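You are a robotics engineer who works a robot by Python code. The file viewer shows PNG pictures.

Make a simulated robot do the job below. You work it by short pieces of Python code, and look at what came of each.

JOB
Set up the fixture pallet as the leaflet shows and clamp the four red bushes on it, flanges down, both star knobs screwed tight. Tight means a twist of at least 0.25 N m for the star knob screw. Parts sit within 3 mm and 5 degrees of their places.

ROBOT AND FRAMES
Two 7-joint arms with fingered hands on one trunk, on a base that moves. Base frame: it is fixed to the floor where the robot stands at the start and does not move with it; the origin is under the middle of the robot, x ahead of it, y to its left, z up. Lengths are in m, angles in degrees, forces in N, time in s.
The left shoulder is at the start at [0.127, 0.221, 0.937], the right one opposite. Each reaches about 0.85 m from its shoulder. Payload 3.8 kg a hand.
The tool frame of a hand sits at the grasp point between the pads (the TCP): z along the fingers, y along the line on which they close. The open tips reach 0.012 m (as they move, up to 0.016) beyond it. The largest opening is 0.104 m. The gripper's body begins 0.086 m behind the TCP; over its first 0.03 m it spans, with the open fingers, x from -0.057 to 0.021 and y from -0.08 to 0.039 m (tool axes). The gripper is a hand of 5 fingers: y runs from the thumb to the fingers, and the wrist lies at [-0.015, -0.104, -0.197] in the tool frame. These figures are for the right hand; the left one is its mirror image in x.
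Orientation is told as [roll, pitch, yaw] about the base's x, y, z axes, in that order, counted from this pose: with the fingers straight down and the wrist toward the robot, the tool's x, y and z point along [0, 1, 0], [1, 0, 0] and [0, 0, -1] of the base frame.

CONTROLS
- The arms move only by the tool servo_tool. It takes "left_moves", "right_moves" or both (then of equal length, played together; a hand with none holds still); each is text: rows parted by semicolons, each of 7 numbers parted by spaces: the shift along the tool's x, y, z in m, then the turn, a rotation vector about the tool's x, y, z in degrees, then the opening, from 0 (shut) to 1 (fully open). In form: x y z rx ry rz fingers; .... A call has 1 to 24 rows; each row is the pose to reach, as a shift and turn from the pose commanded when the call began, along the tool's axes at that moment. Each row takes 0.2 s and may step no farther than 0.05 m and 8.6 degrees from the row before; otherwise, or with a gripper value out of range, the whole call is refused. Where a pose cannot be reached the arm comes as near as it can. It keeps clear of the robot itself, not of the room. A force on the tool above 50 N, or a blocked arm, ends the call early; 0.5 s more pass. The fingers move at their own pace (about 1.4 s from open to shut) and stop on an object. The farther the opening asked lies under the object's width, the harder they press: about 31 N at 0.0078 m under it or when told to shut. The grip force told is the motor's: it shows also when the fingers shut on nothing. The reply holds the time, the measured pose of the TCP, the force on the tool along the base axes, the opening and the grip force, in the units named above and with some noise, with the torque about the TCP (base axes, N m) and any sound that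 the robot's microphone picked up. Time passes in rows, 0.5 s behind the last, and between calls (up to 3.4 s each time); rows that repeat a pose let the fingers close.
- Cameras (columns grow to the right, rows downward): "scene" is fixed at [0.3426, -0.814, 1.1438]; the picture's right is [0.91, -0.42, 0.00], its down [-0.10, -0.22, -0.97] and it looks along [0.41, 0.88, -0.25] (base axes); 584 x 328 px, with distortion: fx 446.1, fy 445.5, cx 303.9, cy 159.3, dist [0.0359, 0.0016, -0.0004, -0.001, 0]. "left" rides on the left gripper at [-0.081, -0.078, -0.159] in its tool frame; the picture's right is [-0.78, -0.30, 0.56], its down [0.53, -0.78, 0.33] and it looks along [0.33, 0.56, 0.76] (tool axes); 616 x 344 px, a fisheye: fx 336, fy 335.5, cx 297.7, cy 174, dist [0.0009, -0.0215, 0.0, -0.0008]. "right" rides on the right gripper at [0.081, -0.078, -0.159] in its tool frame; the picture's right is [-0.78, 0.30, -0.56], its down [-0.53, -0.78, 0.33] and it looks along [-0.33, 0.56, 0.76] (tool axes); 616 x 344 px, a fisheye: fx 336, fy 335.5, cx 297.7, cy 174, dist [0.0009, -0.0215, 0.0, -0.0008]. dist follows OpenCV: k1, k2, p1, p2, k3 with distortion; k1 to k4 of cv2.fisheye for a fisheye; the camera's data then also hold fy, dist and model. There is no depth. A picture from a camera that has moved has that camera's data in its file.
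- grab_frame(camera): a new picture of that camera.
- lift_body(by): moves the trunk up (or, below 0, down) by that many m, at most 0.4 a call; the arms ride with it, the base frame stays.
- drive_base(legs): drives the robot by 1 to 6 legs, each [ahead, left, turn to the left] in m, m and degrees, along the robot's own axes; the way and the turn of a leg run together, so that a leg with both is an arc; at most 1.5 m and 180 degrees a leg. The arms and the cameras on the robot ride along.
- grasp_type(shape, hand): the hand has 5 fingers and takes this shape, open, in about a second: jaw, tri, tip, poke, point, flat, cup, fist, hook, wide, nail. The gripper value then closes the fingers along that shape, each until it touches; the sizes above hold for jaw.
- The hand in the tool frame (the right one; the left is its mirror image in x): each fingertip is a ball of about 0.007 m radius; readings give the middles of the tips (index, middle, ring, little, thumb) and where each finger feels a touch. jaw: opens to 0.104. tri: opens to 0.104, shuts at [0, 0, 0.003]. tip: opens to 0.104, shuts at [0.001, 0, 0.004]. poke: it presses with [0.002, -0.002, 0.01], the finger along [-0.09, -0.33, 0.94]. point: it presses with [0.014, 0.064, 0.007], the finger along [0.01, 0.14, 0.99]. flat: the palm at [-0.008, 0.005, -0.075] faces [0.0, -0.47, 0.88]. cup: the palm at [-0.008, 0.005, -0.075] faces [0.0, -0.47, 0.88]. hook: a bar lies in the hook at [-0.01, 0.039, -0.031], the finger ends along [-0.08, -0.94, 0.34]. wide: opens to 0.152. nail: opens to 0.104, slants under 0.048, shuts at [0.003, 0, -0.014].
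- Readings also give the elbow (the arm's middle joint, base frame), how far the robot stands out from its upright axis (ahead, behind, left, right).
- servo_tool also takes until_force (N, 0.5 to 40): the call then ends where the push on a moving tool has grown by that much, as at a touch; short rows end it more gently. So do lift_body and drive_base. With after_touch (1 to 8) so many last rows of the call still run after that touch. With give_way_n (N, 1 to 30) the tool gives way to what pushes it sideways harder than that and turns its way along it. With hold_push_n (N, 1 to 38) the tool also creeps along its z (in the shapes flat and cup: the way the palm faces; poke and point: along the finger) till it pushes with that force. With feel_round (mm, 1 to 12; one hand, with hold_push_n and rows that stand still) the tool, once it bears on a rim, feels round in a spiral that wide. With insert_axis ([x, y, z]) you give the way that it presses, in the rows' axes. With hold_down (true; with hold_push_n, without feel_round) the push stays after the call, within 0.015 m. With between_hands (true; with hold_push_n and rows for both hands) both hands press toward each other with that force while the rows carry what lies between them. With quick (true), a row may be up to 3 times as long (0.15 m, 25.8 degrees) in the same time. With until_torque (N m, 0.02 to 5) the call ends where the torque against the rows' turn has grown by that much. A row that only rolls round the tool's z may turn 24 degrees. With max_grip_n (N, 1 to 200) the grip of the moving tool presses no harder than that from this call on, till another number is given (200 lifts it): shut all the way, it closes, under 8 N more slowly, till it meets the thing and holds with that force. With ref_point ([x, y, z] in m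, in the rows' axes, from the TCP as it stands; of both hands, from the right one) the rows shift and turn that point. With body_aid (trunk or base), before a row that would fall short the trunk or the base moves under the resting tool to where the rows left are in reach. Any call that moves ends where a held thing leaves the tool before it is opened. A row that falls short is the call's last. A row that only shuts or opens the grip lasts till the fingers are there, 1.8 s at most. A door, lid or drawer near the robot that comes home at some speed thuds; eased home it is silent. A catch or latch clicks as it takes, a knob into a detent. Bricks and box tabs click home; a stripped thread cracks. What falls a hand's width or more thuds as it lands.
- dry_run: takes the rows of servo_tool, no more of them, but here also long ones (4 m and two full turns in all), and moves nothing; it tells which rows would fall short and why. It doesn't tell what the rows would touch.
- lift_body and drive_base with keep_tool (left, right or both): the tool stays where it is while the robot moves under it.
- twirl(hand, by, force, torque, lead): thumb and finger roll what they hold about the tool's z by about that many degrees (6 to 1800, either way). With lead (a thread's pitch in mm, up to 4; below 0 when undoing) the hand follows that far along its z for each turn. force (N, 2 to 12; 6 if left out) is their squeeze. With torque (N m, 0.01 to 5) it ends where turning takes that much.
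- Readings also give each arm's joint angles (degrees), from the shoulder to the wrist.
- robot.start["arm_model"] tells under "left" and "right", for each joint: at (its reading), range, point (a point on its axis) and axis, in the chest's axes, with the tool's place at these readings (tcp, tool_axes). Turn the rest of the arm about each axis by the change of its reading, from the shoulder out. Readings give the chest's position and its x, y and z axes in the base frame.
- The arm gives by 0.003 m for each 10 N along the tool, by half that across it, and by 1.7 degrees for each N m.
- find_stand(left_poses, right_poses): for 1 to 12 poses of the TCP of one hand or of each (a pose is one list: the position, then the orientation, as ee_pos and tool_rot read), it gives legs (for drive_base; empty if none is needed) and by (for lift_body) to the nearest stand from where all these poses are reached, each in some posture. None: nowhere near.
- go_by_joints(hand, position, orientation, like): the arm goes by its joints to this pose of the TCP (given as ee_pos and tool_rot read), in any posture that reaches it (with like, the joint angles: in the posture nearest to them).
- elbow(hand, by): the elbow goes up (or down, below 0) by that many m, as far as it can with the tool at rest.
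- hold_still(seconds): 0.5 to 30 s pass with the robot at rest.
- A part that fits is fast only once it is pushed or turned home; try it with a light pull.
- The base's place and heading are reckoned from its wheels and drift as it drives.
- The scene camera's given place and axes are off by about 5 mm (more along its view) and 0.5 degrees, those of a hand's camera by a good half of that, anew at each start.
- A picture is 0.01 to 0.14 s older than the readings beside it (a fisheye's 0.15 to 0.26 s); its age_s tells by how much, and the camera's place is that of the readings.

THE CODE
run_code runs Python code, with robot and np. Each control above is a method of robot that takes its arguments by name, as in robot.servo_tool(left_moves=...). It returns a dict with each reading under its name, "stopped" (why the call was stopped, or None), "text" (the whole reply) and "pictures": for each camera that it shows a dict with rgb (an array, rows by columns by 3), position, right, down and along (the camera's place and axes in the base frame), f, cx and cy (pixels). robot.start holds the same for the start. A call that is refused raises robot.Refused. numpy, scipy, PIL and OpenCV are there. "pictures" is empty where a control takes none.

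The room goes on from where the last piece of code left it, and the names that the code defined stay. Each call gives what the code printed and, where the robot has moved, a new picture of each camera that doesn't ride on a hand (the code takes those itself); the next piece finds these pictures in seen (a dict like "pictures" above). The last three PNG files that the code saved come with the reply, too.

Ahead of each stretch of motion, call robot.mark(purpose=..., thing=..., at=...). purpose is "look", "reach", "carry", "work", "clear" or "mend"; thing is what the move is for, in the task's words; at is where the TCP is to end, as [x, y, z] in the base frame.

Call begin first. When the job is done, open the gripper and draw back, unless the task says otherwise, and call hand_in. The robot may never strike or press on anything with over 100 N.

Request:
begin()

```text
The code runs in /workdir/runs/start0.
time_s: 0.0
left_ee_pos: [0.5634, 0.1556, 1.1062]
left_tool_rot: [0.0, 0.0, 0.0]
left_force: [0.3, 0.0, -1.0]
left_ft_torque: [0.01, 0.0, 0.03]
left_finger_gap: 0.1038
left_gripper_force: 0.0
left_shape: jaw
left_fingertips: [[-0.0056, 0.0582, 0.0033], [0.0103, 0.0588, 0.0042], [0.0278, 0.06, -0.0001], [0.0429, 0.0581, -0.0194], [0.0, -0.0585, 0.0032]]
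left_joint angles: [138.7, 33.7, -56.0, 85.1, 75.8, -115.2, 45.0]
left_elbow: [0.3529, 0.3615, 1.0567]
right_ee_pos: [0.4109, -0.2483, 1.0779]
right_tool_rot: [0.1, 0.0, -0.1]
right_force: [-0.2, 0.0, 0.7]
right_ft_torque: [0.01, 0.01, 0.0]
right_finger_gap: 0.1036
right_gripper_force: 0.1
right_shape: jaw
right_fingertips: [[0.0061, 0.0575, 0.003], [-0.011, 0.0592, 0.0043], [-0.0281, 0.0582, -0.0005], [-0.0425, 0.0564, -0.0185], [-0.0004, -0.0588, 0.0021]]
right_joint angles: [38.5, 120.9, 41.2, 114.5, 121.6, -90.5, 41.6]
right_elbow: [0.1094, -0.4636, 1.1064]
trunk travel left (down, up): [-0.05, 0.406]
robot x, y, heading: [-0.0027, 0.0035, 0.1]
stands out: [0.64, 0.316, 0.443, 0.54]
chest position: [0.0901, -0.0009, 0.9539]
chest axes: [[0.9097, 0.0, -0.4153], [0.0, 1.0, 0.0], [0.4153, 0.0, 0.9097]]
at 0 s; pictures: scene
```

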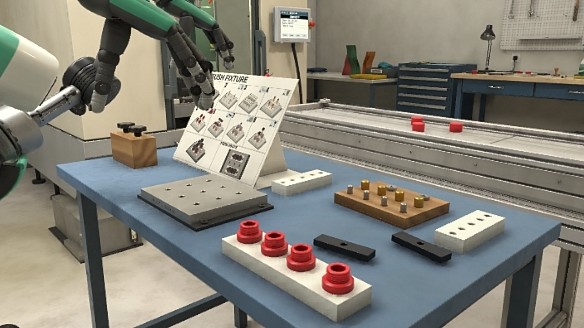

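```python
from PIL import Image
import cv2, json
print(robot.start.keys())
print(robot.start['arm_model'])
P={}
for c in ['scene','left','right']:
    r=robot.grab_frame(camera=c)
    p=r['pictures'][c]; P[c]=p
    print(c,{k:v for k,v in p.items() if k!='rgb'})
    im=Image.fromarray(p['rgb']); im.resize((im.width*3,im.height*3),Image.LANCZOS).save(f'{c}0.png')
```

```text
dict_keys(['stopped', 'text', 'time_s', 'left_ee_pos', 'left_tool_rot', 'left_force', 'left_ft_torque', 'left_finger_gap', 'left_gripper_force', 'left_shape', 'left_fingertips', 'left_joint angles', 'left_elbow', 'right_ee_pos', 'right_tool_rot', 'right_force', 'right_ft_torque', 'right_finger_gap', 'right_gripper_force', 'right_shape', 'right_fingertips', 'right_joint angles', 'right_elbow', 'trunk travel left (down, up)', 'robot x, y, heading', 'stands out', 'chest position', 'chest axes', 'pictures', 'arm_model'])
{'left': {'at': [138.72, 33.71, -56.04, 85.08, 75.83, -115.17, 44.99], 'range': [[-66.0, 170.0], [-23.0, 147.0], [-147.0, 147.0], [2.0, 144.0], [-164.0, 164.0], [-115.0, 115.0], [-172.0, 172.0]], 'point': [[0.0396, 0.1521, 0.0001], [0.0396, 0.2211, 0.0001], [0.0877, 0.2697, 0.0549], [0.1964, 0.3628, 0.2039], [0.2056, 0.3137, 0.3008], [0.1902, 0.171, 0.4715], [0.2386, 0.171, 0.4453]], 'axis': [[0.0, -1.0, 0.0], [-0.7517, 0.0, 0.6595], [-0.5486, -0.5549, -0.6254], [0.8279, -0.4647, -0.314], [0.0689, 0.6399, -0.7654], [-0.337, -0.7072, -0.6216], [-0.8791, 0.0001, 0.4765]], 'slides': [False, False, False, False, False, False, False], 'tcp': [0.3672, 0.156, 0.3355], 'tool_axes': [[0.0, 1.0, 0.0], [0.9097, 0.0, 0.4153], [0.4153, 0.0, -0.9097]]}, 'right': {'at': [38.48, 120.95, 41.2, 114.53, 121.6, -90.48, 41.63], 'range': [[-66.0, 170.0], [-23.0, 147.0], [-147.0, 147.0], [2.0, 144.0], [-164.0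, 164.0], [-115.0, 115.0], [-172.0, 172.0]], 'point': [[0.0396, -0.1521, 0.0001], [0.0396, -0.2211, 0.0001], [0.0115, -0.2962, 0.0354], [-0.0469, -0.4615, 0.1446], [-0.016, -0.4107, 0.236], [0.0618, -0.2626, 0.3835], [0.1102, -0.2626, 0.3573]], 'axis': [[0.0, -1.0, 0.0], [-0.7827, 0.0, -0.6225], [-0.3201, -0.8576, 0.4025], [-0.9172, 0.387, 0.0951], [0.3487, 0.6642, 0.6612], [0.3164, -0.7475, 0.584], [0.8792, 0.0, -0.4764]], 'slides': [False, False, False, False, False, False, False], 'tcp': [0.2388, -0.2476, 0.2475], 'tool_axes': [[0.0001, 1.0, 0.0001], [0.9096, -0.0001, 0.4155], [0.4155, 0.0001, -0.9096]]}}
scene {'position': array([ 0.3426, -0.814 ,  1.1438]), 'right': array([ 0.9081, -0.4187,  0.    ]), 'down': array([-0.1026, -0.2226, -0.9695]), 'along': array([ 0.4059,  0.8804, -0.2451]), 'f': 446.1, 'cx': 303.9, 'cy': 159.3, 'fy': 445.5, 'dist': array([ 0.0359,  0.0016, -0.0004, -0.001 ,  0.    ]), 'model': 'radial', 'age_s': 0.092}
left {'position': array([0.4864, 0.0747, 1.2648]), 'right': array([-0.2981, -0.7763, -0.5554]), 'down': array([-0.7777,  0.5348, -0.3302]), 'along': array([ 0.5534,  0.3335, -0.7632]), 'f': 336.0, 'cx': 297.7, 'cy': 174.0, 'fy': 335.5, 'dist': array([ 0.0009, -0.0215,  0.    , -0.0008]), 'model': 'fisheye', 'age_s': 0.184}
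right {'position': array([ 0.3323, -0.1657,  1.2375]), 'right': array([ 0.2952, -0.7763,  0.557 ]), 'down': array([-0.7769, -0.5343, -0.333 ]), 'along': array([ 0.5561, -0.3345, -0.7608]), 'f': 336.0, 'cx': 297.7, 'cy': 174.0, 'fy': 335.5, 'dist': array([ 0.0009, -0.0215,  0.    , -0.0008]), 'model': 'fisheye', 'age_s': 0.23}
at 0 s; pictures: scene0.png, left0.png, right0.png
```

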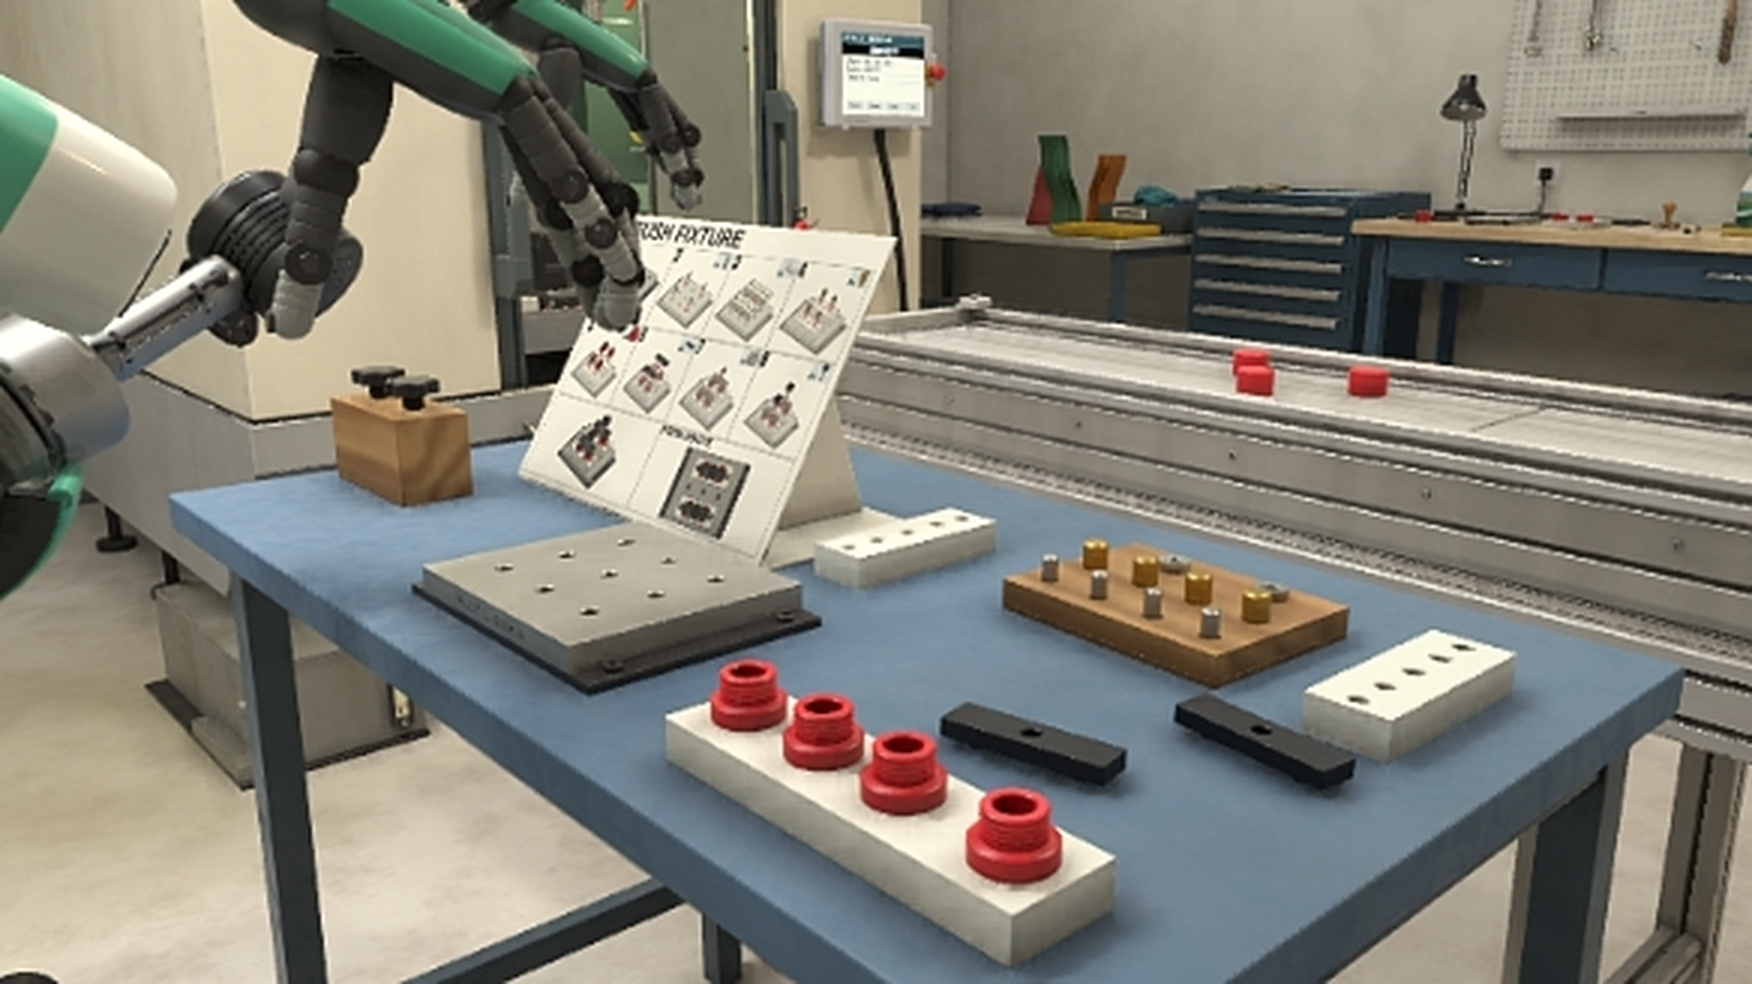

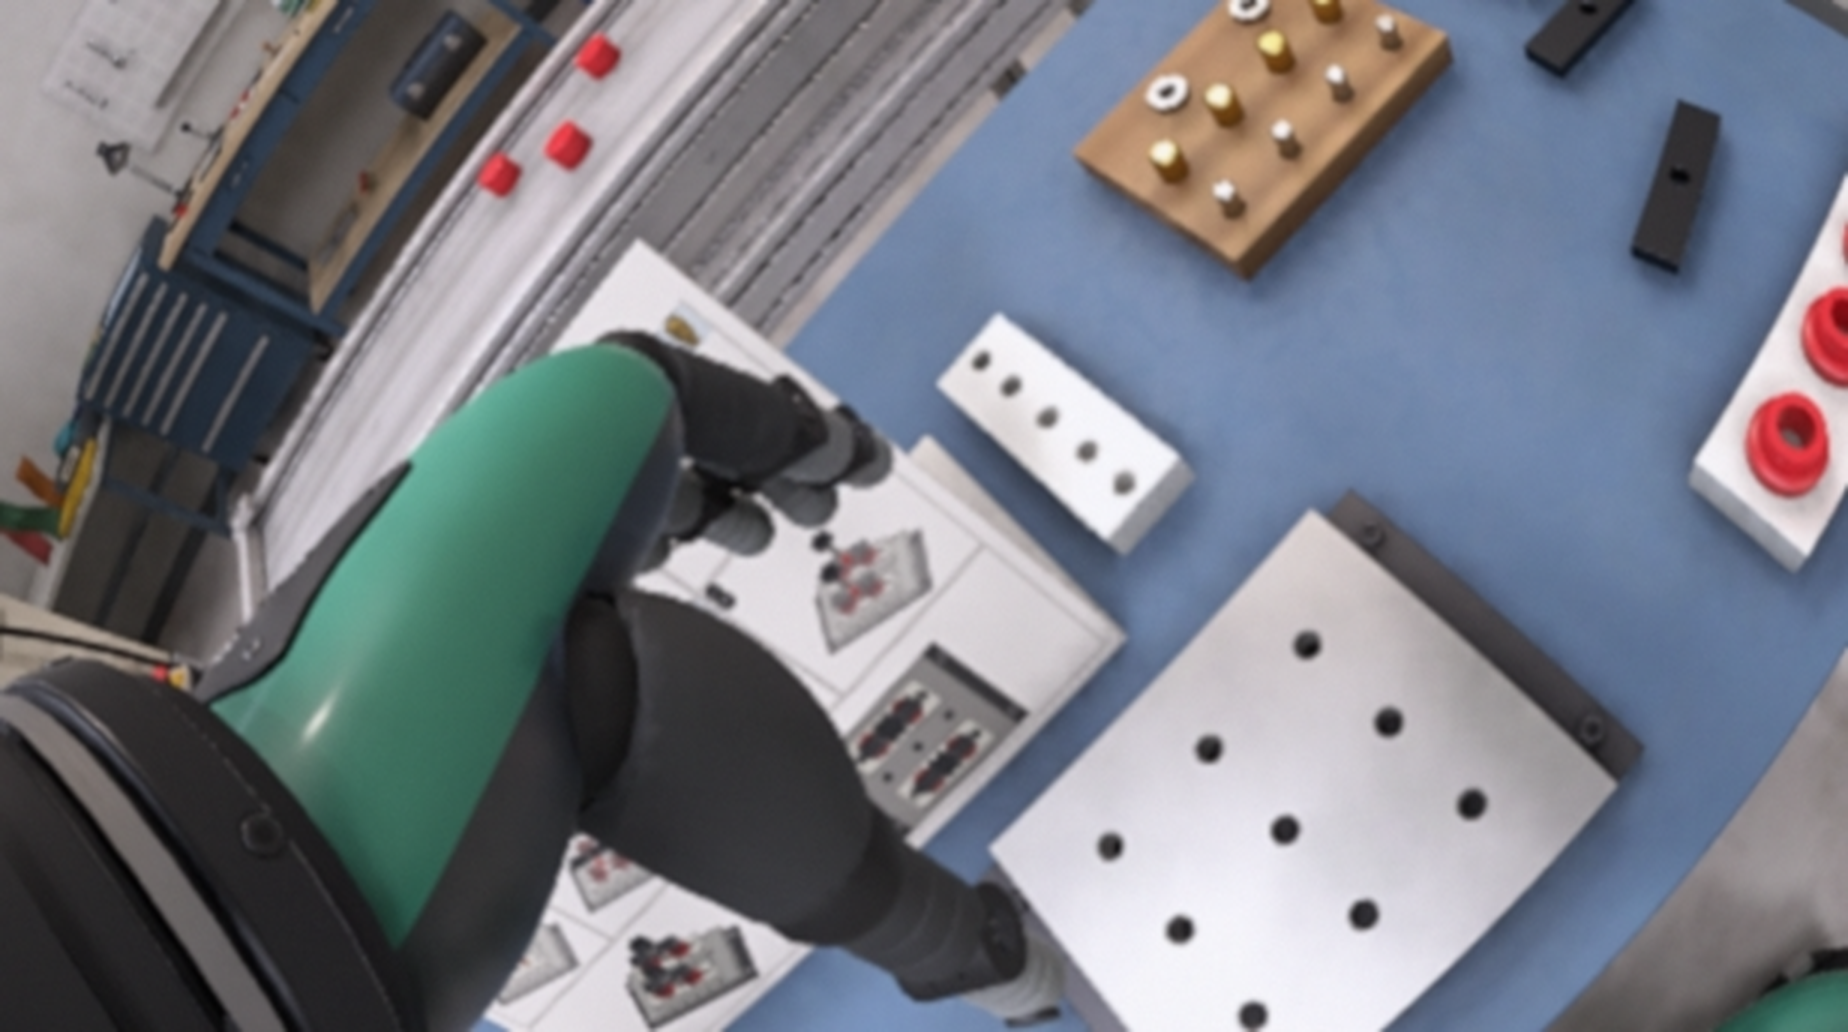

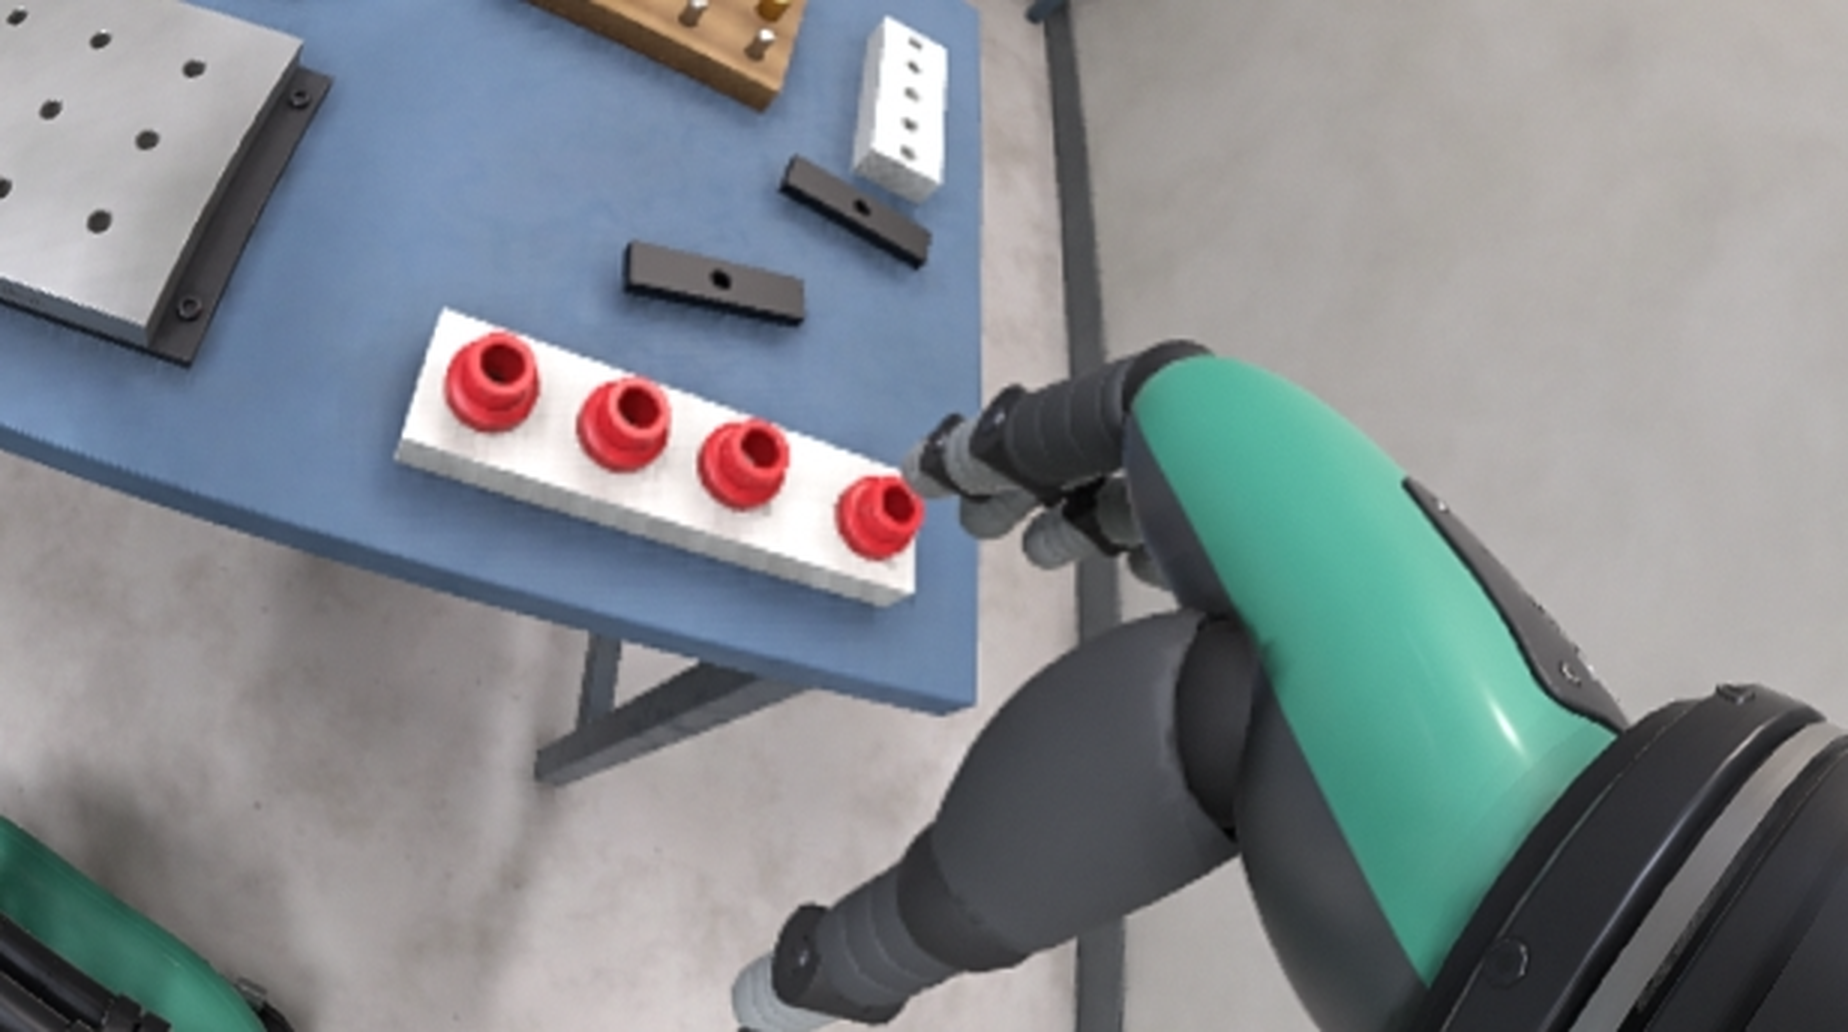

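```python
def avg(c,n=8):
    ps=[robot.grab_frame(camera=c)['pictures'][c] for i in range(n)]
    p=dict(ps[-1]); p['rgb']=np.mean([q['rgb'].astype(np.float32) for q in ps],0)
    for k in ['position','right','down','along']: p[k]=np.mean([q[k] for q in ps],0)
    return p
def crop(p,box,s,name):
    a=np.clip(p['rgb'],0,255).astype(np.uint8)
    im=Image.fromarray(a).crop(box); im=im.resize((int(im.width*s),int(im.height*s)),Image.BICUBIC); im.save(name); return im
for c in ['scene','left','right']: P[c]=avg(c,10)
crop(P['scene'],(165,65,305,195),9,'a.png')
crop(P['left'],(150,70,400,344),5,'b.png')
print(robot.grab_frame(camera='scene')['time_s'])
```

```text
Traceback (most recent call last):
  File "code2", line 13, in <module>
    print(robot.grab_frame(camera='scene')['time_s'])
          ~~~~~~~~~~~~~~~~~~~~~~~~~~~~~~~~^^^^^^^^^^
KeyError: 'time_s'
at 0 s; pictures: a.png, b.png
```

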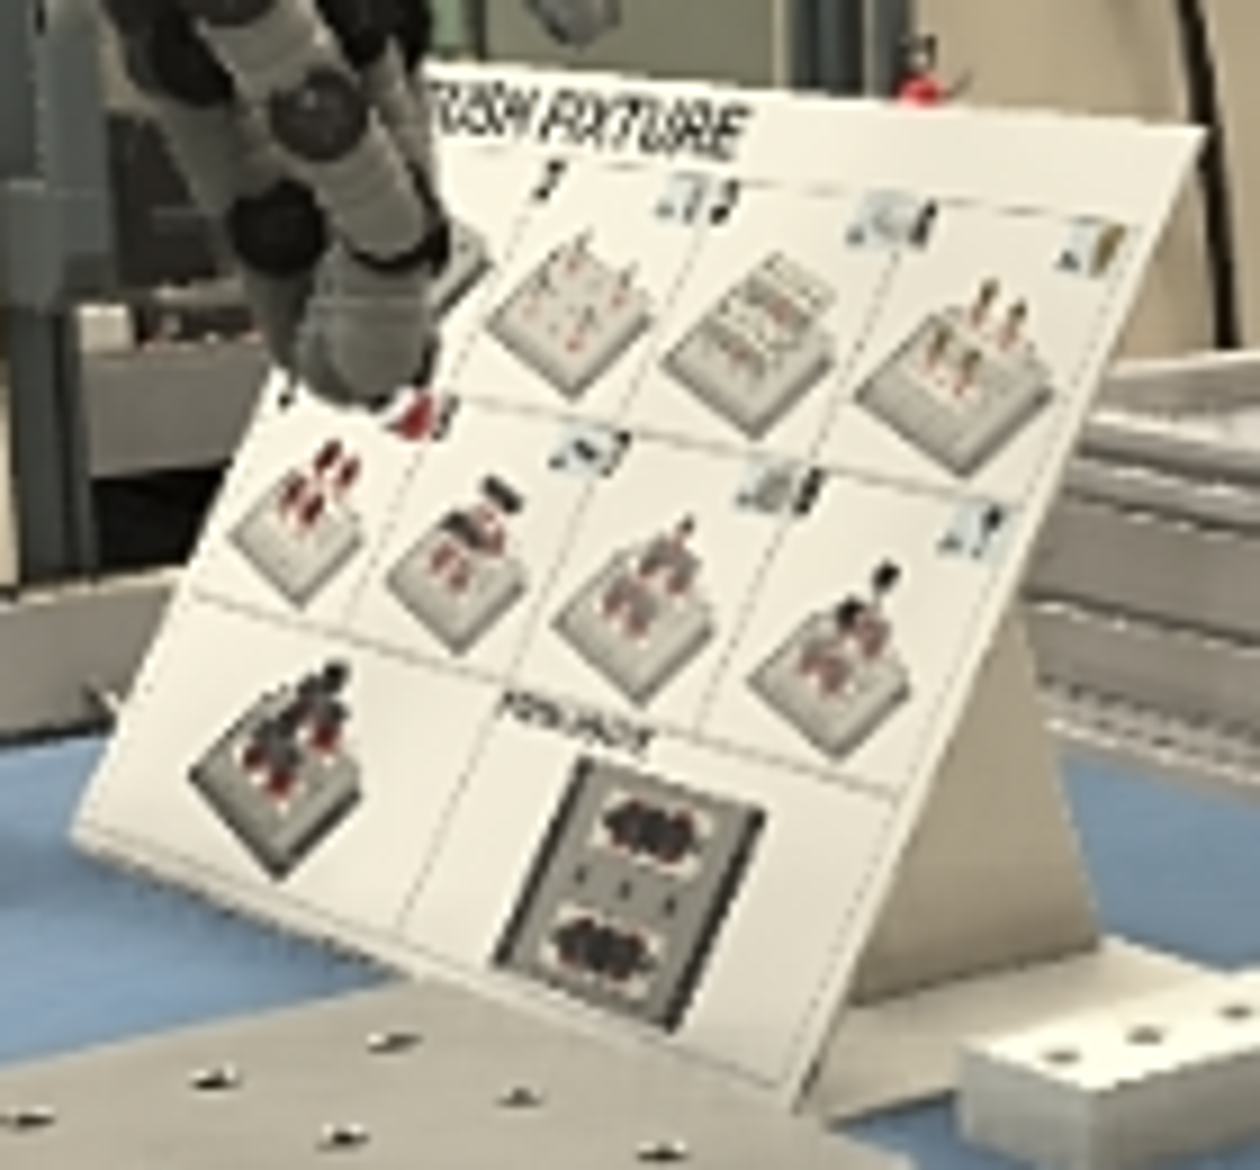

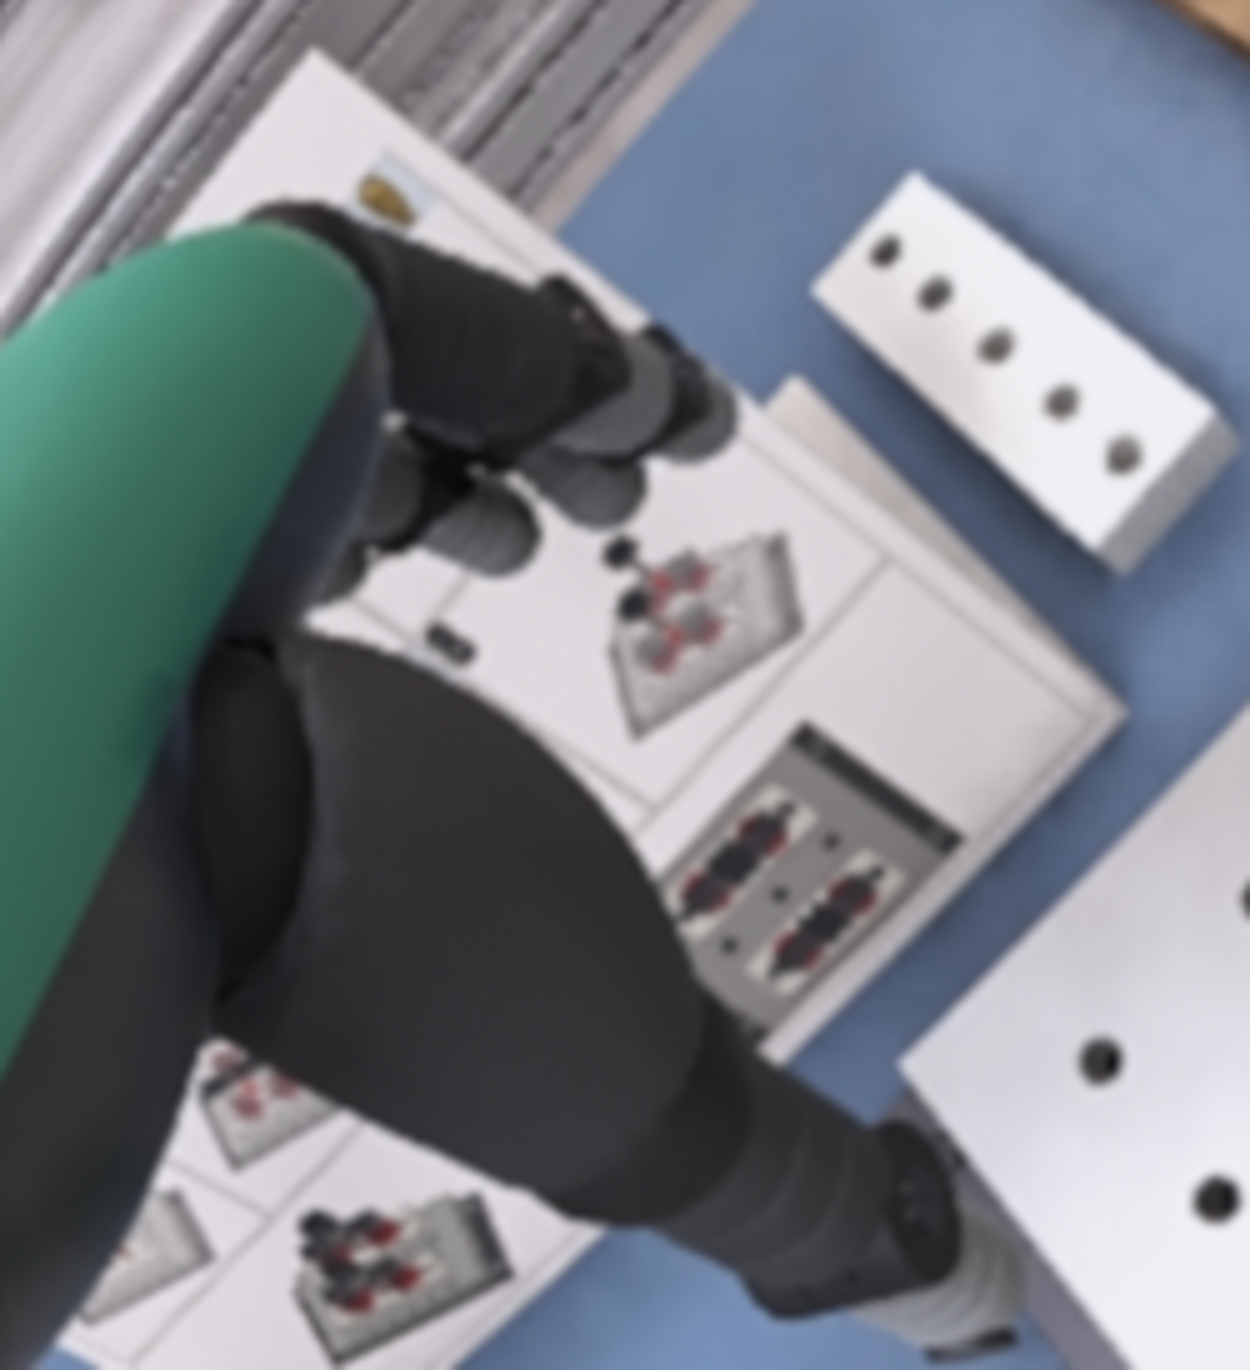

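```python
def camR(p): 
    R=np.array([p['right'],p['down'],p['along']]); u,s,vt=np.linalg.svd(R); return u@vt
def proj(p,X):
    X=np.atleast_2d(np.array(X,float)); c=(X-p['position'])@camR(p).T
    d=p['dist']
    if p['model']=='fisheye':
        r=np.hypot(c[:,0],c[:,1]); th=np.arctan2(r,c[:,2])
        td=th*(1+d[0]*th**2+d[1]*th**4+d[2]*th**6+d[3]*th**8)
        x=c[:,0]/np.maximum(r,1e-12)*td; y=c[:,1]/np.maximum(r,1e-12)*td
    else:
        a=c[:,0]/c[:,2]; b=c[:,1]/c[:,2]; r2=a*a+b*b; k=1+d[0]*r2+d[1]*r2**2+d[4]*r2**3
        x=a*k+2*d[2]*a*b+d[3]*(r2+2*a*a); y=b*k+d[2]*(r2+2*b*b)+2*d[3]*a*b
    return np.stack([p['f']*x+p['cx'],p['fy']*y+p['cy']],1)
def ray(p,uv):
    uv=np.atleast_2d(np.array(uv,float)); K=np.array([[p['f'],0,p['cx']],[0,p['fy'],p['cy']],[0,0,1]])
    if p['model']=='fisheye': n=cv2.fisheye.undistortPoints(uv.reshape(-1,1,2),K,np.array(p['dist'],float)).reshape(-1,2)
    else: n=cv2.undistortPoints(uv.reshape(-1,1,2),K,np.array(p['dist'],float)).reshape(-1,2)
    v=np.c_[n,np.ones(len(n))]@camR(p); return v/np.linalg.norm(v,axis=1,keepdims=True)
def onz(p,uv,z):
    v=ray(p,uv); t=(z-p['position'][2])/v[:,2]; return p['position']+v*t[:,None]
def tri(obs):
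    A=np.zeros((3,3)); b=np.zeros(3)
    for p,uv in obs:
        v=ray(p,uv)[0]; M=np.eye(3)-np.outer(v,v); A+=M; b+=M@p['position']
    X=np.linalg.solve(A,b); return X,[np.round(proj(p,X)[0]-uv,1).tolist() for p,uv in obs]
from PIL import ImageDraw
def zoom(p,box,s,name,pts=None,grid=10,gain=1.0):
    a=np.clip(p['rgb']*gain,0,255).astype(np.uint8)
    im=Image.fromarray(a).crop(box); im=im.resize((int(im.width*s),int(im.height*s)),Image.BICUBIC)
    d=ImageDraw.Draw(im)
    if grid:
        for x in range((box[0]//grid+1)*grid,box[2],grid):
            X=(x-box[0]+0.5)*s; d.line([(X,0),(X,8)],fill=(255,255,0)); d.text((X+2,8),str(x),fill=(255,255,0))
        for y in range((box[1]//grid+1)*grid,box[3],grid):
            Y=(y-box[1]+0.5)*s; d.line([(0,Y),(8,Y)],fill=(255,255,0)); d.text((10,Y-5),str(y),fill=(255,255,0))
    if pts is not None:
        for u,v in pts:
            X=(u-box[0]+0.5)*s; Y=(v-box[1]+0.5)*s; d.ellipse([X-2,Y-2,X+2,Y+2],fill=(0,255,0))
    im.save(name); return im
def dark(p,uv,r=5,bright=False):
    g=p['rgb'].mean(2); u,v=uv
    for it in range(4):
        x0,y0=int(round(u)),int(round(v)); ys,xs=np.mgrid[y0-r:y0+r+1,x0-r:x0+r+1]
        ok=(xs>=0)&(ys>=0)&(xs<g.shape[1])&(ys<g.shape[0]); w=g[np.clip(ys,0,g.shape[0]-1),np.clip(xs,0,g.shape[1]-1)]
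        rr=np.hypot(xs-u,ys-v); bg=np.median(w[(rr>r-1)&(rr<=r+1)]); d=(bg-w) if not bright else (w-bg)
        m=d[rr<=r].max(); W=np.clip((d/m-0.2)/0.3,0,1)*(rr<=r)*ok; u=(W*xs).sum()/W.sum(); v=(W*ys).sum()/W.sum()
    return np.array([u,v])
zoom(P['scene'],(130,160,340,240),8,'a.png')
zoom(P['scene'],(300,170,520,275),8,'b.png')
zoom(P['scene'],(210,210,390,328),8,'c.png')
```

```text
at 0 s; pictures: a.png, b.png, c.png
```

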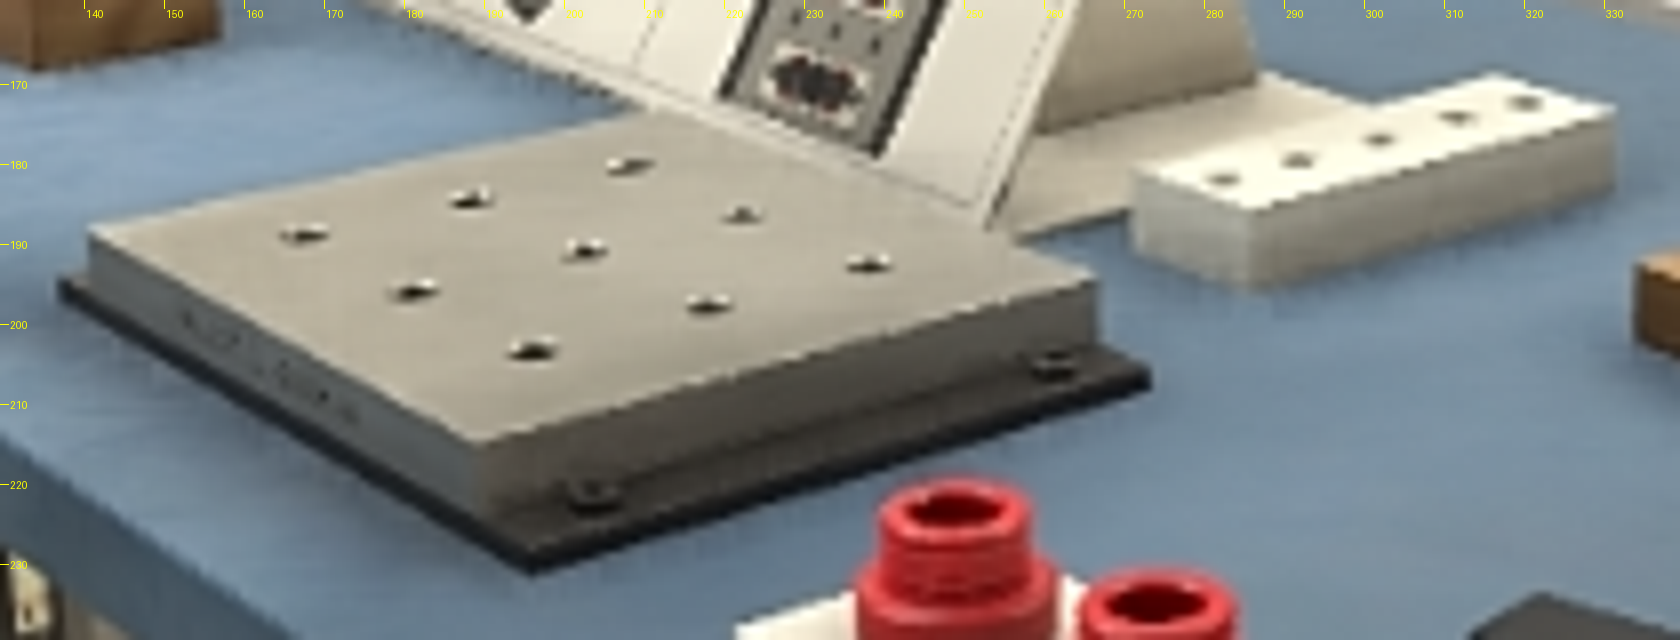

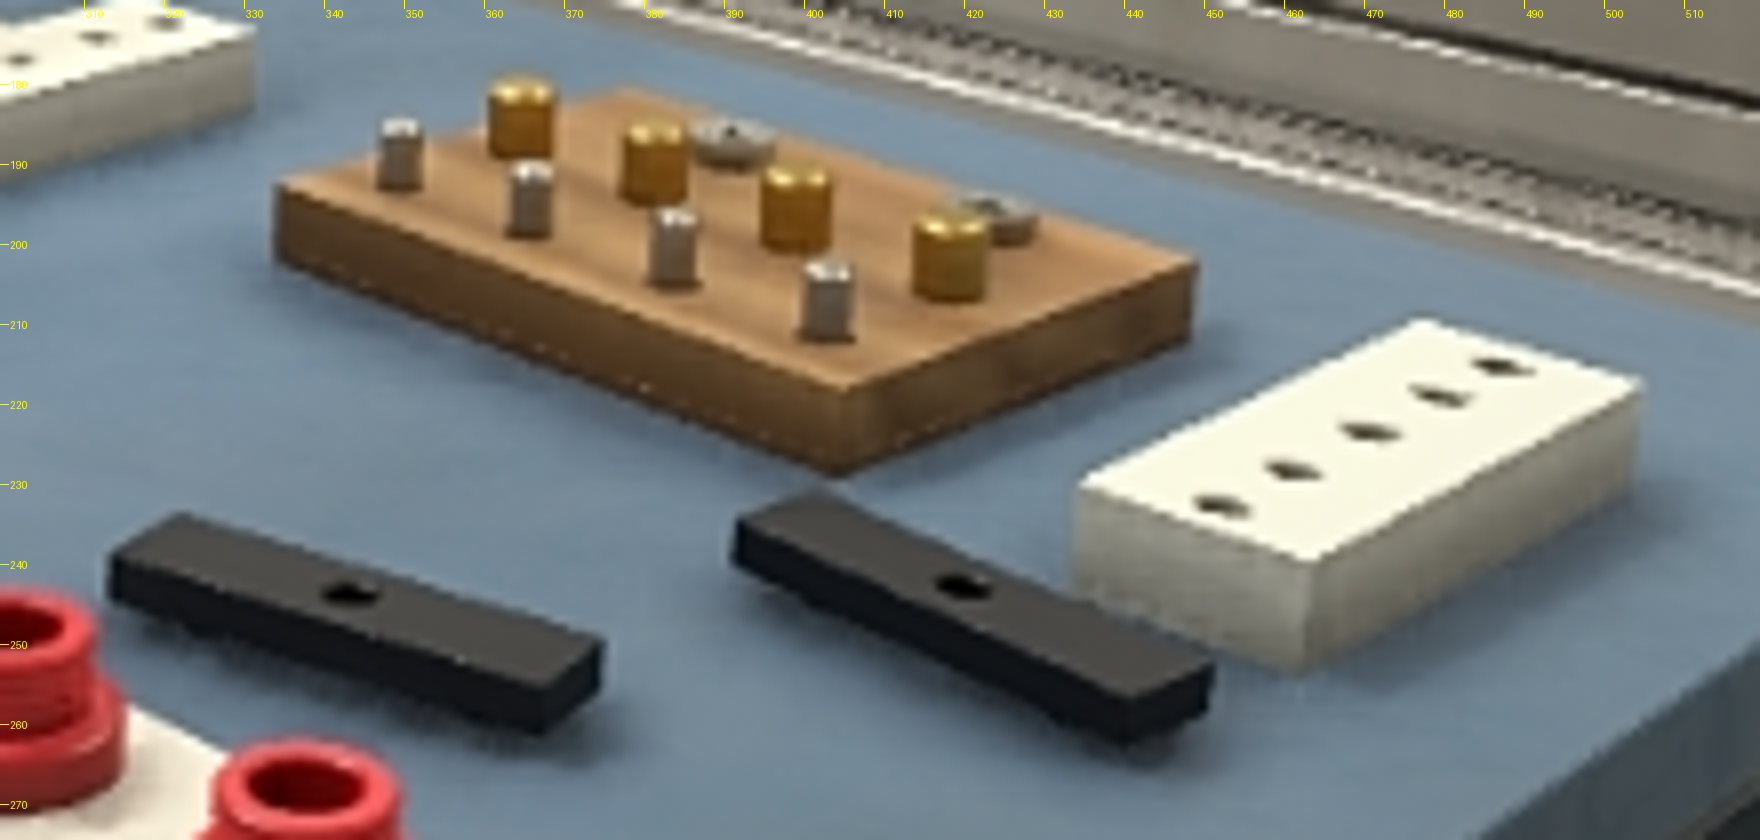

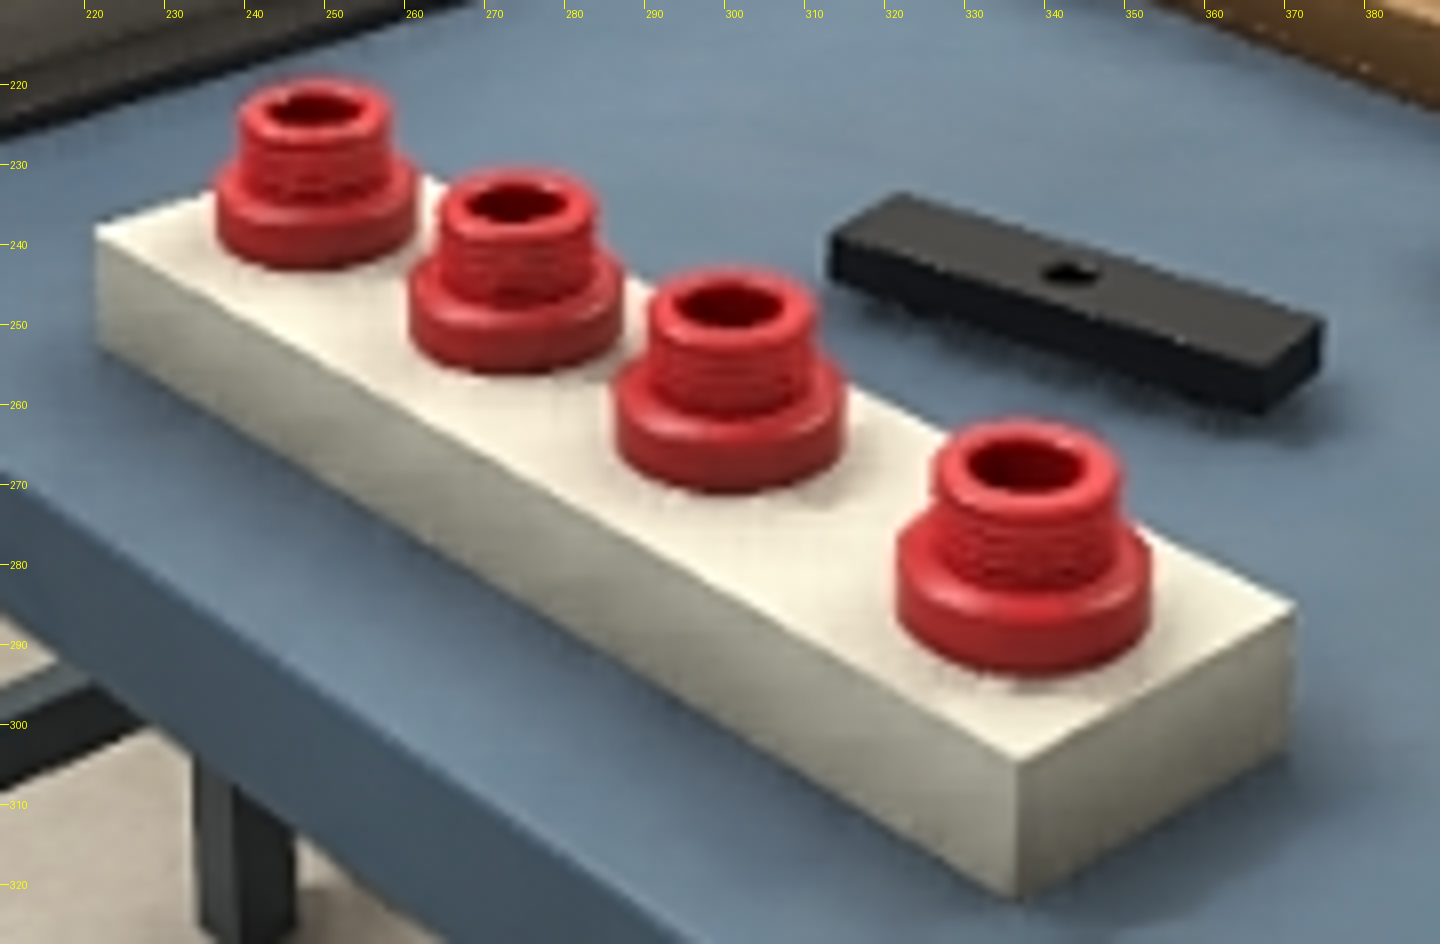

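```python
S,L,Rr=P['scene'],P['left'],P['right']
np.set_printoptions(precision=4,suppress=True,linewidth=160)
def s8(x,y,box): return np.array([box[0]+x/8-0.5,box[1]+y/8-0.5])
def t3(x,y): return np.array([x/3-0.5,y/3-0.5])
A=(130,160);B=(300,170);C=(210,210)
# pallet holes: index (i along x 0..2, j along y 0(right)..2(left))
hs={(0,0):(533,350),(1,0):(707,305),(2,0):(869,264),(0,1):(412,291),(1,1):(585,250),(2,1):(742,214),(0,2):(303,235),(1,2):(471,199),(2,2):(628,165)}
hl={(0,0):(1471,803),(1,0):(1388,721),(2,0):(1307,644),(0,1):(1363,914),(1,1):(1285,829),(2,1):(1209,748),(0,2):(1252,1015),(1,2):(1180,929),(2,2):(1110,845)}
hr={(0,0):(99,220),(1,0):(147,139),(2,0):(193,68),(1,1):(50,109),(2,1):(100,39),(2,2):(16,15)}
OBS={}
for k in hs:
    o=[(S,s8(*hs[k],A)),(L,dark(L,t3(*hl[k]),6))]
    if k in hr: o.append((Rr,dark(Rr,t3(*hr[k]),6)))
    OBS['h%d%d'%k]=o
OBS['pc00']=[(S,s8(482,443,A)),(L,t3(1617,785)),(Rr,t3(146,326))]
OBS['pc10']=[(S,s8(1098,277,A)),(L,t3(1312,510)),(Rr,t3(304,40))]
for i,(a,b) in enumerate(zip([(1222,179),(1298,160),(1379,139),(1456,118),(1524,103)],[(1123,482),(1087,451),(1047,417),(1011,385),(981,359)])):
    OBS['rA%d'%i]=[(S,s8(*a,A)),(L,dark(L,t3(*b),5))]
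for i,(a,b) in enumerate(zip([(1222,505),(1292,469),(1369,432),(1441,396),(1502,366)],[(907,152),(909,123),(911,93),(913,66),(915,43)])):
    OBS['rB%d'%i]=[(S,s8(*a,B)),(Rr,dark(Rr,t3(*b),4))]
OBS['st0']=[(S,s8(350,594,B)),(L,t3(1679,174)),(Rr,t3(720,279))]
OBS['st1']=[(S,s8(962,586,B)),(L,t3(1587,6)),(Rr,t3(862,206))]
for i,(a,b) in enumerate(zip([(400,127),(531,170),(674,217),(828,268)],[(1224,190),(1282,131),(1336,75),(1385,24)])):
    OBS['d%d'%i]=[(S,s8(*a,B)),(L,t3(*b))]
for i,(a,b) in enumerate(zip([(521,88),(655,131),(796,176)],[(1164,154),(1219,97),(1271,44)])):
    OBS['b%d'%i]=[(S,s8(*a,B)),(L,t3(*b))]
OBS['w0']=[(S,s8(733,134,B)),(L,t3(1166,92))]
OBS['w1']=[(S,s8(990,207,B)),(L,t3(1247,4))]
for i,(a,b) in enumerate(zip([(315,108),(517,201),(730,303),(1026,464)],[(506,363),(637,405),(762,445),(897,503)])):
    OBS['u%d'%i]=[(S,s8(*a,C)),(Rr,t3(*b))]
OBS['tray0']=[(S,s8(97,229,C)),(Rr,t3(401,437))]
OBS['tray3']=[(S,s8(1020,762,C)),(Rr,t3(912,590))]
OBS['wb0']=[(S,s8(276,185,B)),(L,t3(1244,261))]
OBS['wb1']=[(S,s8(843,386,B)),(L,t3(1449,39)),(Rr,t3(776,92))]
OBS['lf_tr']=[(S,np.array([165+1208/9-.5,65+130/9-.5])),(L,t3(638,239))]
OBS['lf_br']=[(S,np.array([165+797/9-.5,65+1110/9-.5])),(L,t3(1126,636))]
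for k,o in OBS.items():
    X,e=tri(o); print(k,X,e)
```

```text
h00 [0.515  0.0718 0.8305] [[4.3, -1.1], [1.6, 5.1], [-0.9, 1.4]]
h10 [0.5638 0.0868 0.8314] [[3.9, -1.3], [1.8, 5.0], [-0.9, 1.0]]
h20 [0.6126 0.1017 0.8321] [[3.6, -1.4], [1.9, 4.7], [-0.9, 0.8]]
h01 [0.4949 0.1326 0.8292] [[4.1, -0.4], [1.8, 6.3]]
h11 [0.5451 0.1471 0.8311] [[4.1, -1.1], [1.7, 5.2], [-0.9, 1.0]]
h21 [0.5938 0.1618 0.8318] [[3.9, -1.4], [1.9, 5.1], [-1.0, 1.0]]
h02 [0.4757 0.1935 0.8294] [[4.1, -0.2], [1.6, 6.4]]
h12 [0.5252 0.2082 0.8302] [[3.9, -0.5], [1.7, 6.3]]
h22 [0.575 0.222 0.832] [[3.9, -1.1], [1.8, 5.3], [-0.9, 0.8]]
pc00 [0.4897 0.0141 0.8291] [[3.9, -1.1], [1.2, 4.2], [-0.8, 1.6]]
pc10 [0.6673 0.0691 0.8316] [[3.2, -1.9], [1.6, 4.0], [-1.0, 1.2]]
rA0 [0.7324 0.1408 0.831 ] [[2.7, -1.6], [1.9, 4.6]]
rA1 [0.7605 0.1493 0.8312] [[2.5, -1.6], [1.8, 4.3]]
rA2 [0.7921 0.1594 0.8315] [[2.3, -1.6], [1.7, 4.0]]
rA3 [0.8232 0.1688 0.8323] [[2.2, -1.7], [1.7, 3.9]]
rA4 [0.8513 0.1772 0.8318] [[2.0, -1.6], [1.7, 3.6]]
rB0 [ 0.8908 -0.256   0.8267] [[1.1, -1.6], [-1.2, 1.2]]
rB1 [ 0.9193 -0.2473  0.8272] [[1.2, -1.7], [-1.2, 1.2]]
rB2 [ 0.9524 -0.2369  0.8267] [[1.1, -1.7], [-1.2, 1.2]]
rB3 [ 0.9837 -0.2277  0.8269] [[1.0, -1.6], [-1.1, 1.1]]
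rB4 [ 1.0165 -0.2168  0.8282] [[1.8, -2.9], [-2.0, 2.0]]
st0 [ 0.7061 -0.1998  0.819 ] [[3.0, -2.6], [1.0, 3.5], [-0.2, 1.1]]
st1 [ 0.8279 -0.25    0.8193] [[2.5, -3.0], [0.7, 2.7], [-0.2, 1.1]]
d0 [0.8406 0.0108 0.8455] [[2.0, -1.8], [1.6, 3.5]]
d1 [ 0.8529 -0.0368  0.8451] [[1.9, -1.8], [1.4, 3.1]]
d2 [ 0.8657 -0.0846  0.8446] [[1.8, -1.7], [1.3, 2.8]]
d3 [ 0.8786 -0.1319  0.8439] [[1.7, -1.7], [1.2, 2.5]]
b0 [0.8872 0.023  0.8473] [[1.7, -1.6], [1.4, 2.9]]
b1 [ 0.9008 -0.0244  0.8462] [[1.7, -1.7], [1.3, 2.8]]
b2 [ 0.9136 -0.0717  0.8455] [[1.7, -1.8], [1.3, 2.7]]
w0 [ 0.9413 -0.0055  0.8347] [[1.7, -1.8], [1.3, 2.8]]
w1 [ 0.9674 -0.0864  0.834 ] [[1.7, -1.9], [1.2, 2.6]]
u0 [ 0.5576 -0.1354  0.8572] [[2.4, -1.8], [-2.3, 3.2]]
u1 [ 0.5797 -0.1944  0.8552] [[2.1, -1.7], [-1.9, 2.6]]
u2 [ 0.5995 -0.2543  0.8554] [[2.5, -2.2], [-2.1, 2.7]]
u3 [ 0.6195 -0.3303  0.8538] [[2.0, -1.9], [-1.6, 1.9]]
tray0 [ 0.5151 -0.1135  0.828 ] [[2.3, -1.4], [-1.9, 2.8]]
tray3 [ 0.5987 -0.3686  0.825 ] [[2.8, -2.5], [-1.8, 2.4]]
wb0 [0.8086 0.0248 0.8278] [[1.9, -1.5], [1.4, 3.1]]
wb1 [ 0.8611 -0.1612  0.8261] [[1.3, -1.8], [0.2, 1.6], [-0.1, 1.0]]
lf_tr [0.8071 0.2184 1.0685] [[1.0, -1.4], [1.8, 3.0]]
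lf_br [0.6708 0.1787 0.8121] [[2.6, -1.1], [1.6, 4.4]]
at 0 s; pictures: none, as the robot has not moved
```

```python
from scipy.spatial.transform import Rotation as Rot
from scipy.optimize import least_squares
R0=np.array([[0,1,0],[1,0,0],[0,0,-1.]]).T
def rpy2R(r): return Rot.from_euler('xyz',r,degrees=True).as_matrix()@R0
def R2rpy(R): return Rot.from_matrix(R@R0.T).as_euler('xyz',degrees=True)
def corr(p,c):
    # correction in the camera's own frame: shift (3), rotvec (3)
    q=dict(p); R=camR(p); q['position']=p['position']+c[:3]@R
    R2=Rot.from_rotvec(c[3:6]).as_matrix().T@R
    q['right'],q['down'],q['along']=R2; return q
names=list(OBS)
def camid(p): return 0 if p is S else (1 if p is L else 2)
X0=np.array([tri(OBS[k])[0] for k in names])
def res(x):
    c=x[:18].reshape(3,6); X=x[18:].reshape(-1,3); cs=[corr(S,c[0]),corr(L,c[1]),corr(Rr,c[2])]
    r=[]
    for k,Xk in zip(names,X):
        for p,uv in OBS[k]: r+=list((proj(cs[camid(p)],Xk)[0]-uv)/(0.3 if k[0] in 'hr' and k!='rB4' else 0.6))
    r+=list(c[0,:3]/np.array([.004,.004,.007]))+list(c[0,3:]/np.radians(.5))
    for i in (1,2): r+=list(c[i,:3]/.003)+list(c[i,3:]/np.radians(.35))
    z=[X[names.index(k),2] for k in names if k[0]=='h' or k[:2]=='pc']; r+=list((np.array(z)-np.mean(z))/.0003)
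    z=[X[names.index(k),2] for k in names if k[0]=='r']; r+=list((np.array(z)-np.mean(z))/.0003)
    z=[X[names.index(k),2] for k in names if k[0]=='u']; r+=list((np.array(z)-np.mean(z))/.0005)
    return np.array(r)
sol=least_squares(res,np.r_[np.zeros(18),X0.ravel()],x_scale=0.001,loss='soft_l1')
c=sol.x[:18].reshape(3,6); print(c[:,:3]*1000,np.degrees(c[:,3:]),np.sqrt(np.mean(sol.fun**2)))
W=dict(zip(names,sol.x[18:].reshape(-1,3)))
for k in names: print(k,W[k])
S1,L1,R1=corr(S,c[0]),corr(L,c[1]),corr(Rr,c[2])
zt=W['lf_br'][2]-0.005
print('table', onz(S1,[t3(170,497),t3(1680,672)],zt), onz(R1,[t3(975,678),t3(0,425),t3(980,15)],zt))
zoom(S,(90,105,180,185),12,'a.png')
```

```text
[[ 1.7697 -0.0244  3.2903]
 [-0.4663  1.7232 -0.5631]
 [ 0.9231  0.3809  0.5751]] [[-0.0495  0.6884 -0.1635]
 [-0.1341 -0.196  -0.0041]
 [-0.1875 -0.0018  0.2105]] 0.40906889197678037
h00 [0.5206 0.0734 0.8257]
h10 [0.5703 0.0888 0.8258]
h20 [0.6201 0.1042 0.8257]
h01 [0.5017 0.1345 0.8257]
h11 [0.5516 0.1499 0.8257]
h21 [0.6013 0.1653 0.8257]
h02 [0.4827 0.1959 0.8257]
h12 [0.5327 0.2113 0.8257]
h22 [0.5826 0.2266 0.8257]
pc00 [0.4941 0.0149 0.8257]
pc10 [0.6752 0.0707 0.8257]
rA0 [0.7434 0.1443 0.8239]
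rA1 [0.7722 0.1531 0.8239]
rA2 [0.8046 0.1637 0.8239]
rA3 [0.8371 0.1738 0.824 ]
rA4 [0.8656 0.1823 0.8239]
rB0 [ 0.899  -0.2608  0.8239]
rB1 [ 0.9282 -0.252   0.824 ]
rB2 [ 0.9614 -0.2418  0.8239]
rB3 [ 0.9934 -0.2326  0.8239]
rB4 [ 1.0266 -0.2211  0.8239]
st0 [ 0.7121 -0.2021  0.8142]
st1 [ 0.8351 -0.2531  0.8143]
d0 [0.8522 0.0115 0.8393]
d1 [ 0.864  -0.037   0.8393]
d2 [ 0.8763 -0.0855  0.8392]
d3 [ 0.8887 -0.1334  0.8388]
b0 [0.8999 0.0242 0.8407]
b1 [ 0.9131 -0.0243  0.8401]
b2 [ 0.9253 -0.0724  0.8399]
w0 [ 0.9548 -0.0048  0.8283]
w1 [ 0.9801 -0.0871  0.8282]
u0 [ 0.5657 -0.1367  0.8524]
u1 [ 0.5864 -0.197   0.8522]
u2 [ 0.6059 -0.2576  0.8523]
u3 [ 0.6244 -0.3344  0.8522]
tray0 [ 0.5223 -0.1145  0.8239]
tray3 [ 0.6031 -0.3724  0.8233]
wb0 [0.8193 0.0258 0.8213]
wb1 [ 0.8695 -0.1636  0.8207]
lf_tr [0.8247 0.2278 1.0623]
lf_br [0.68   0.1827 0.8053]
table [[ 0.2407  0.6376  0.8003]
 [ 1.1684 -0.272   0.8003]] [[ 0.592  -0.4404  0.8003]
 [ 0.4225  0.0561  0.8003]
 [ 1.1761 -0.2617  0.8003]]
at 0 s; pictures: a.png
```

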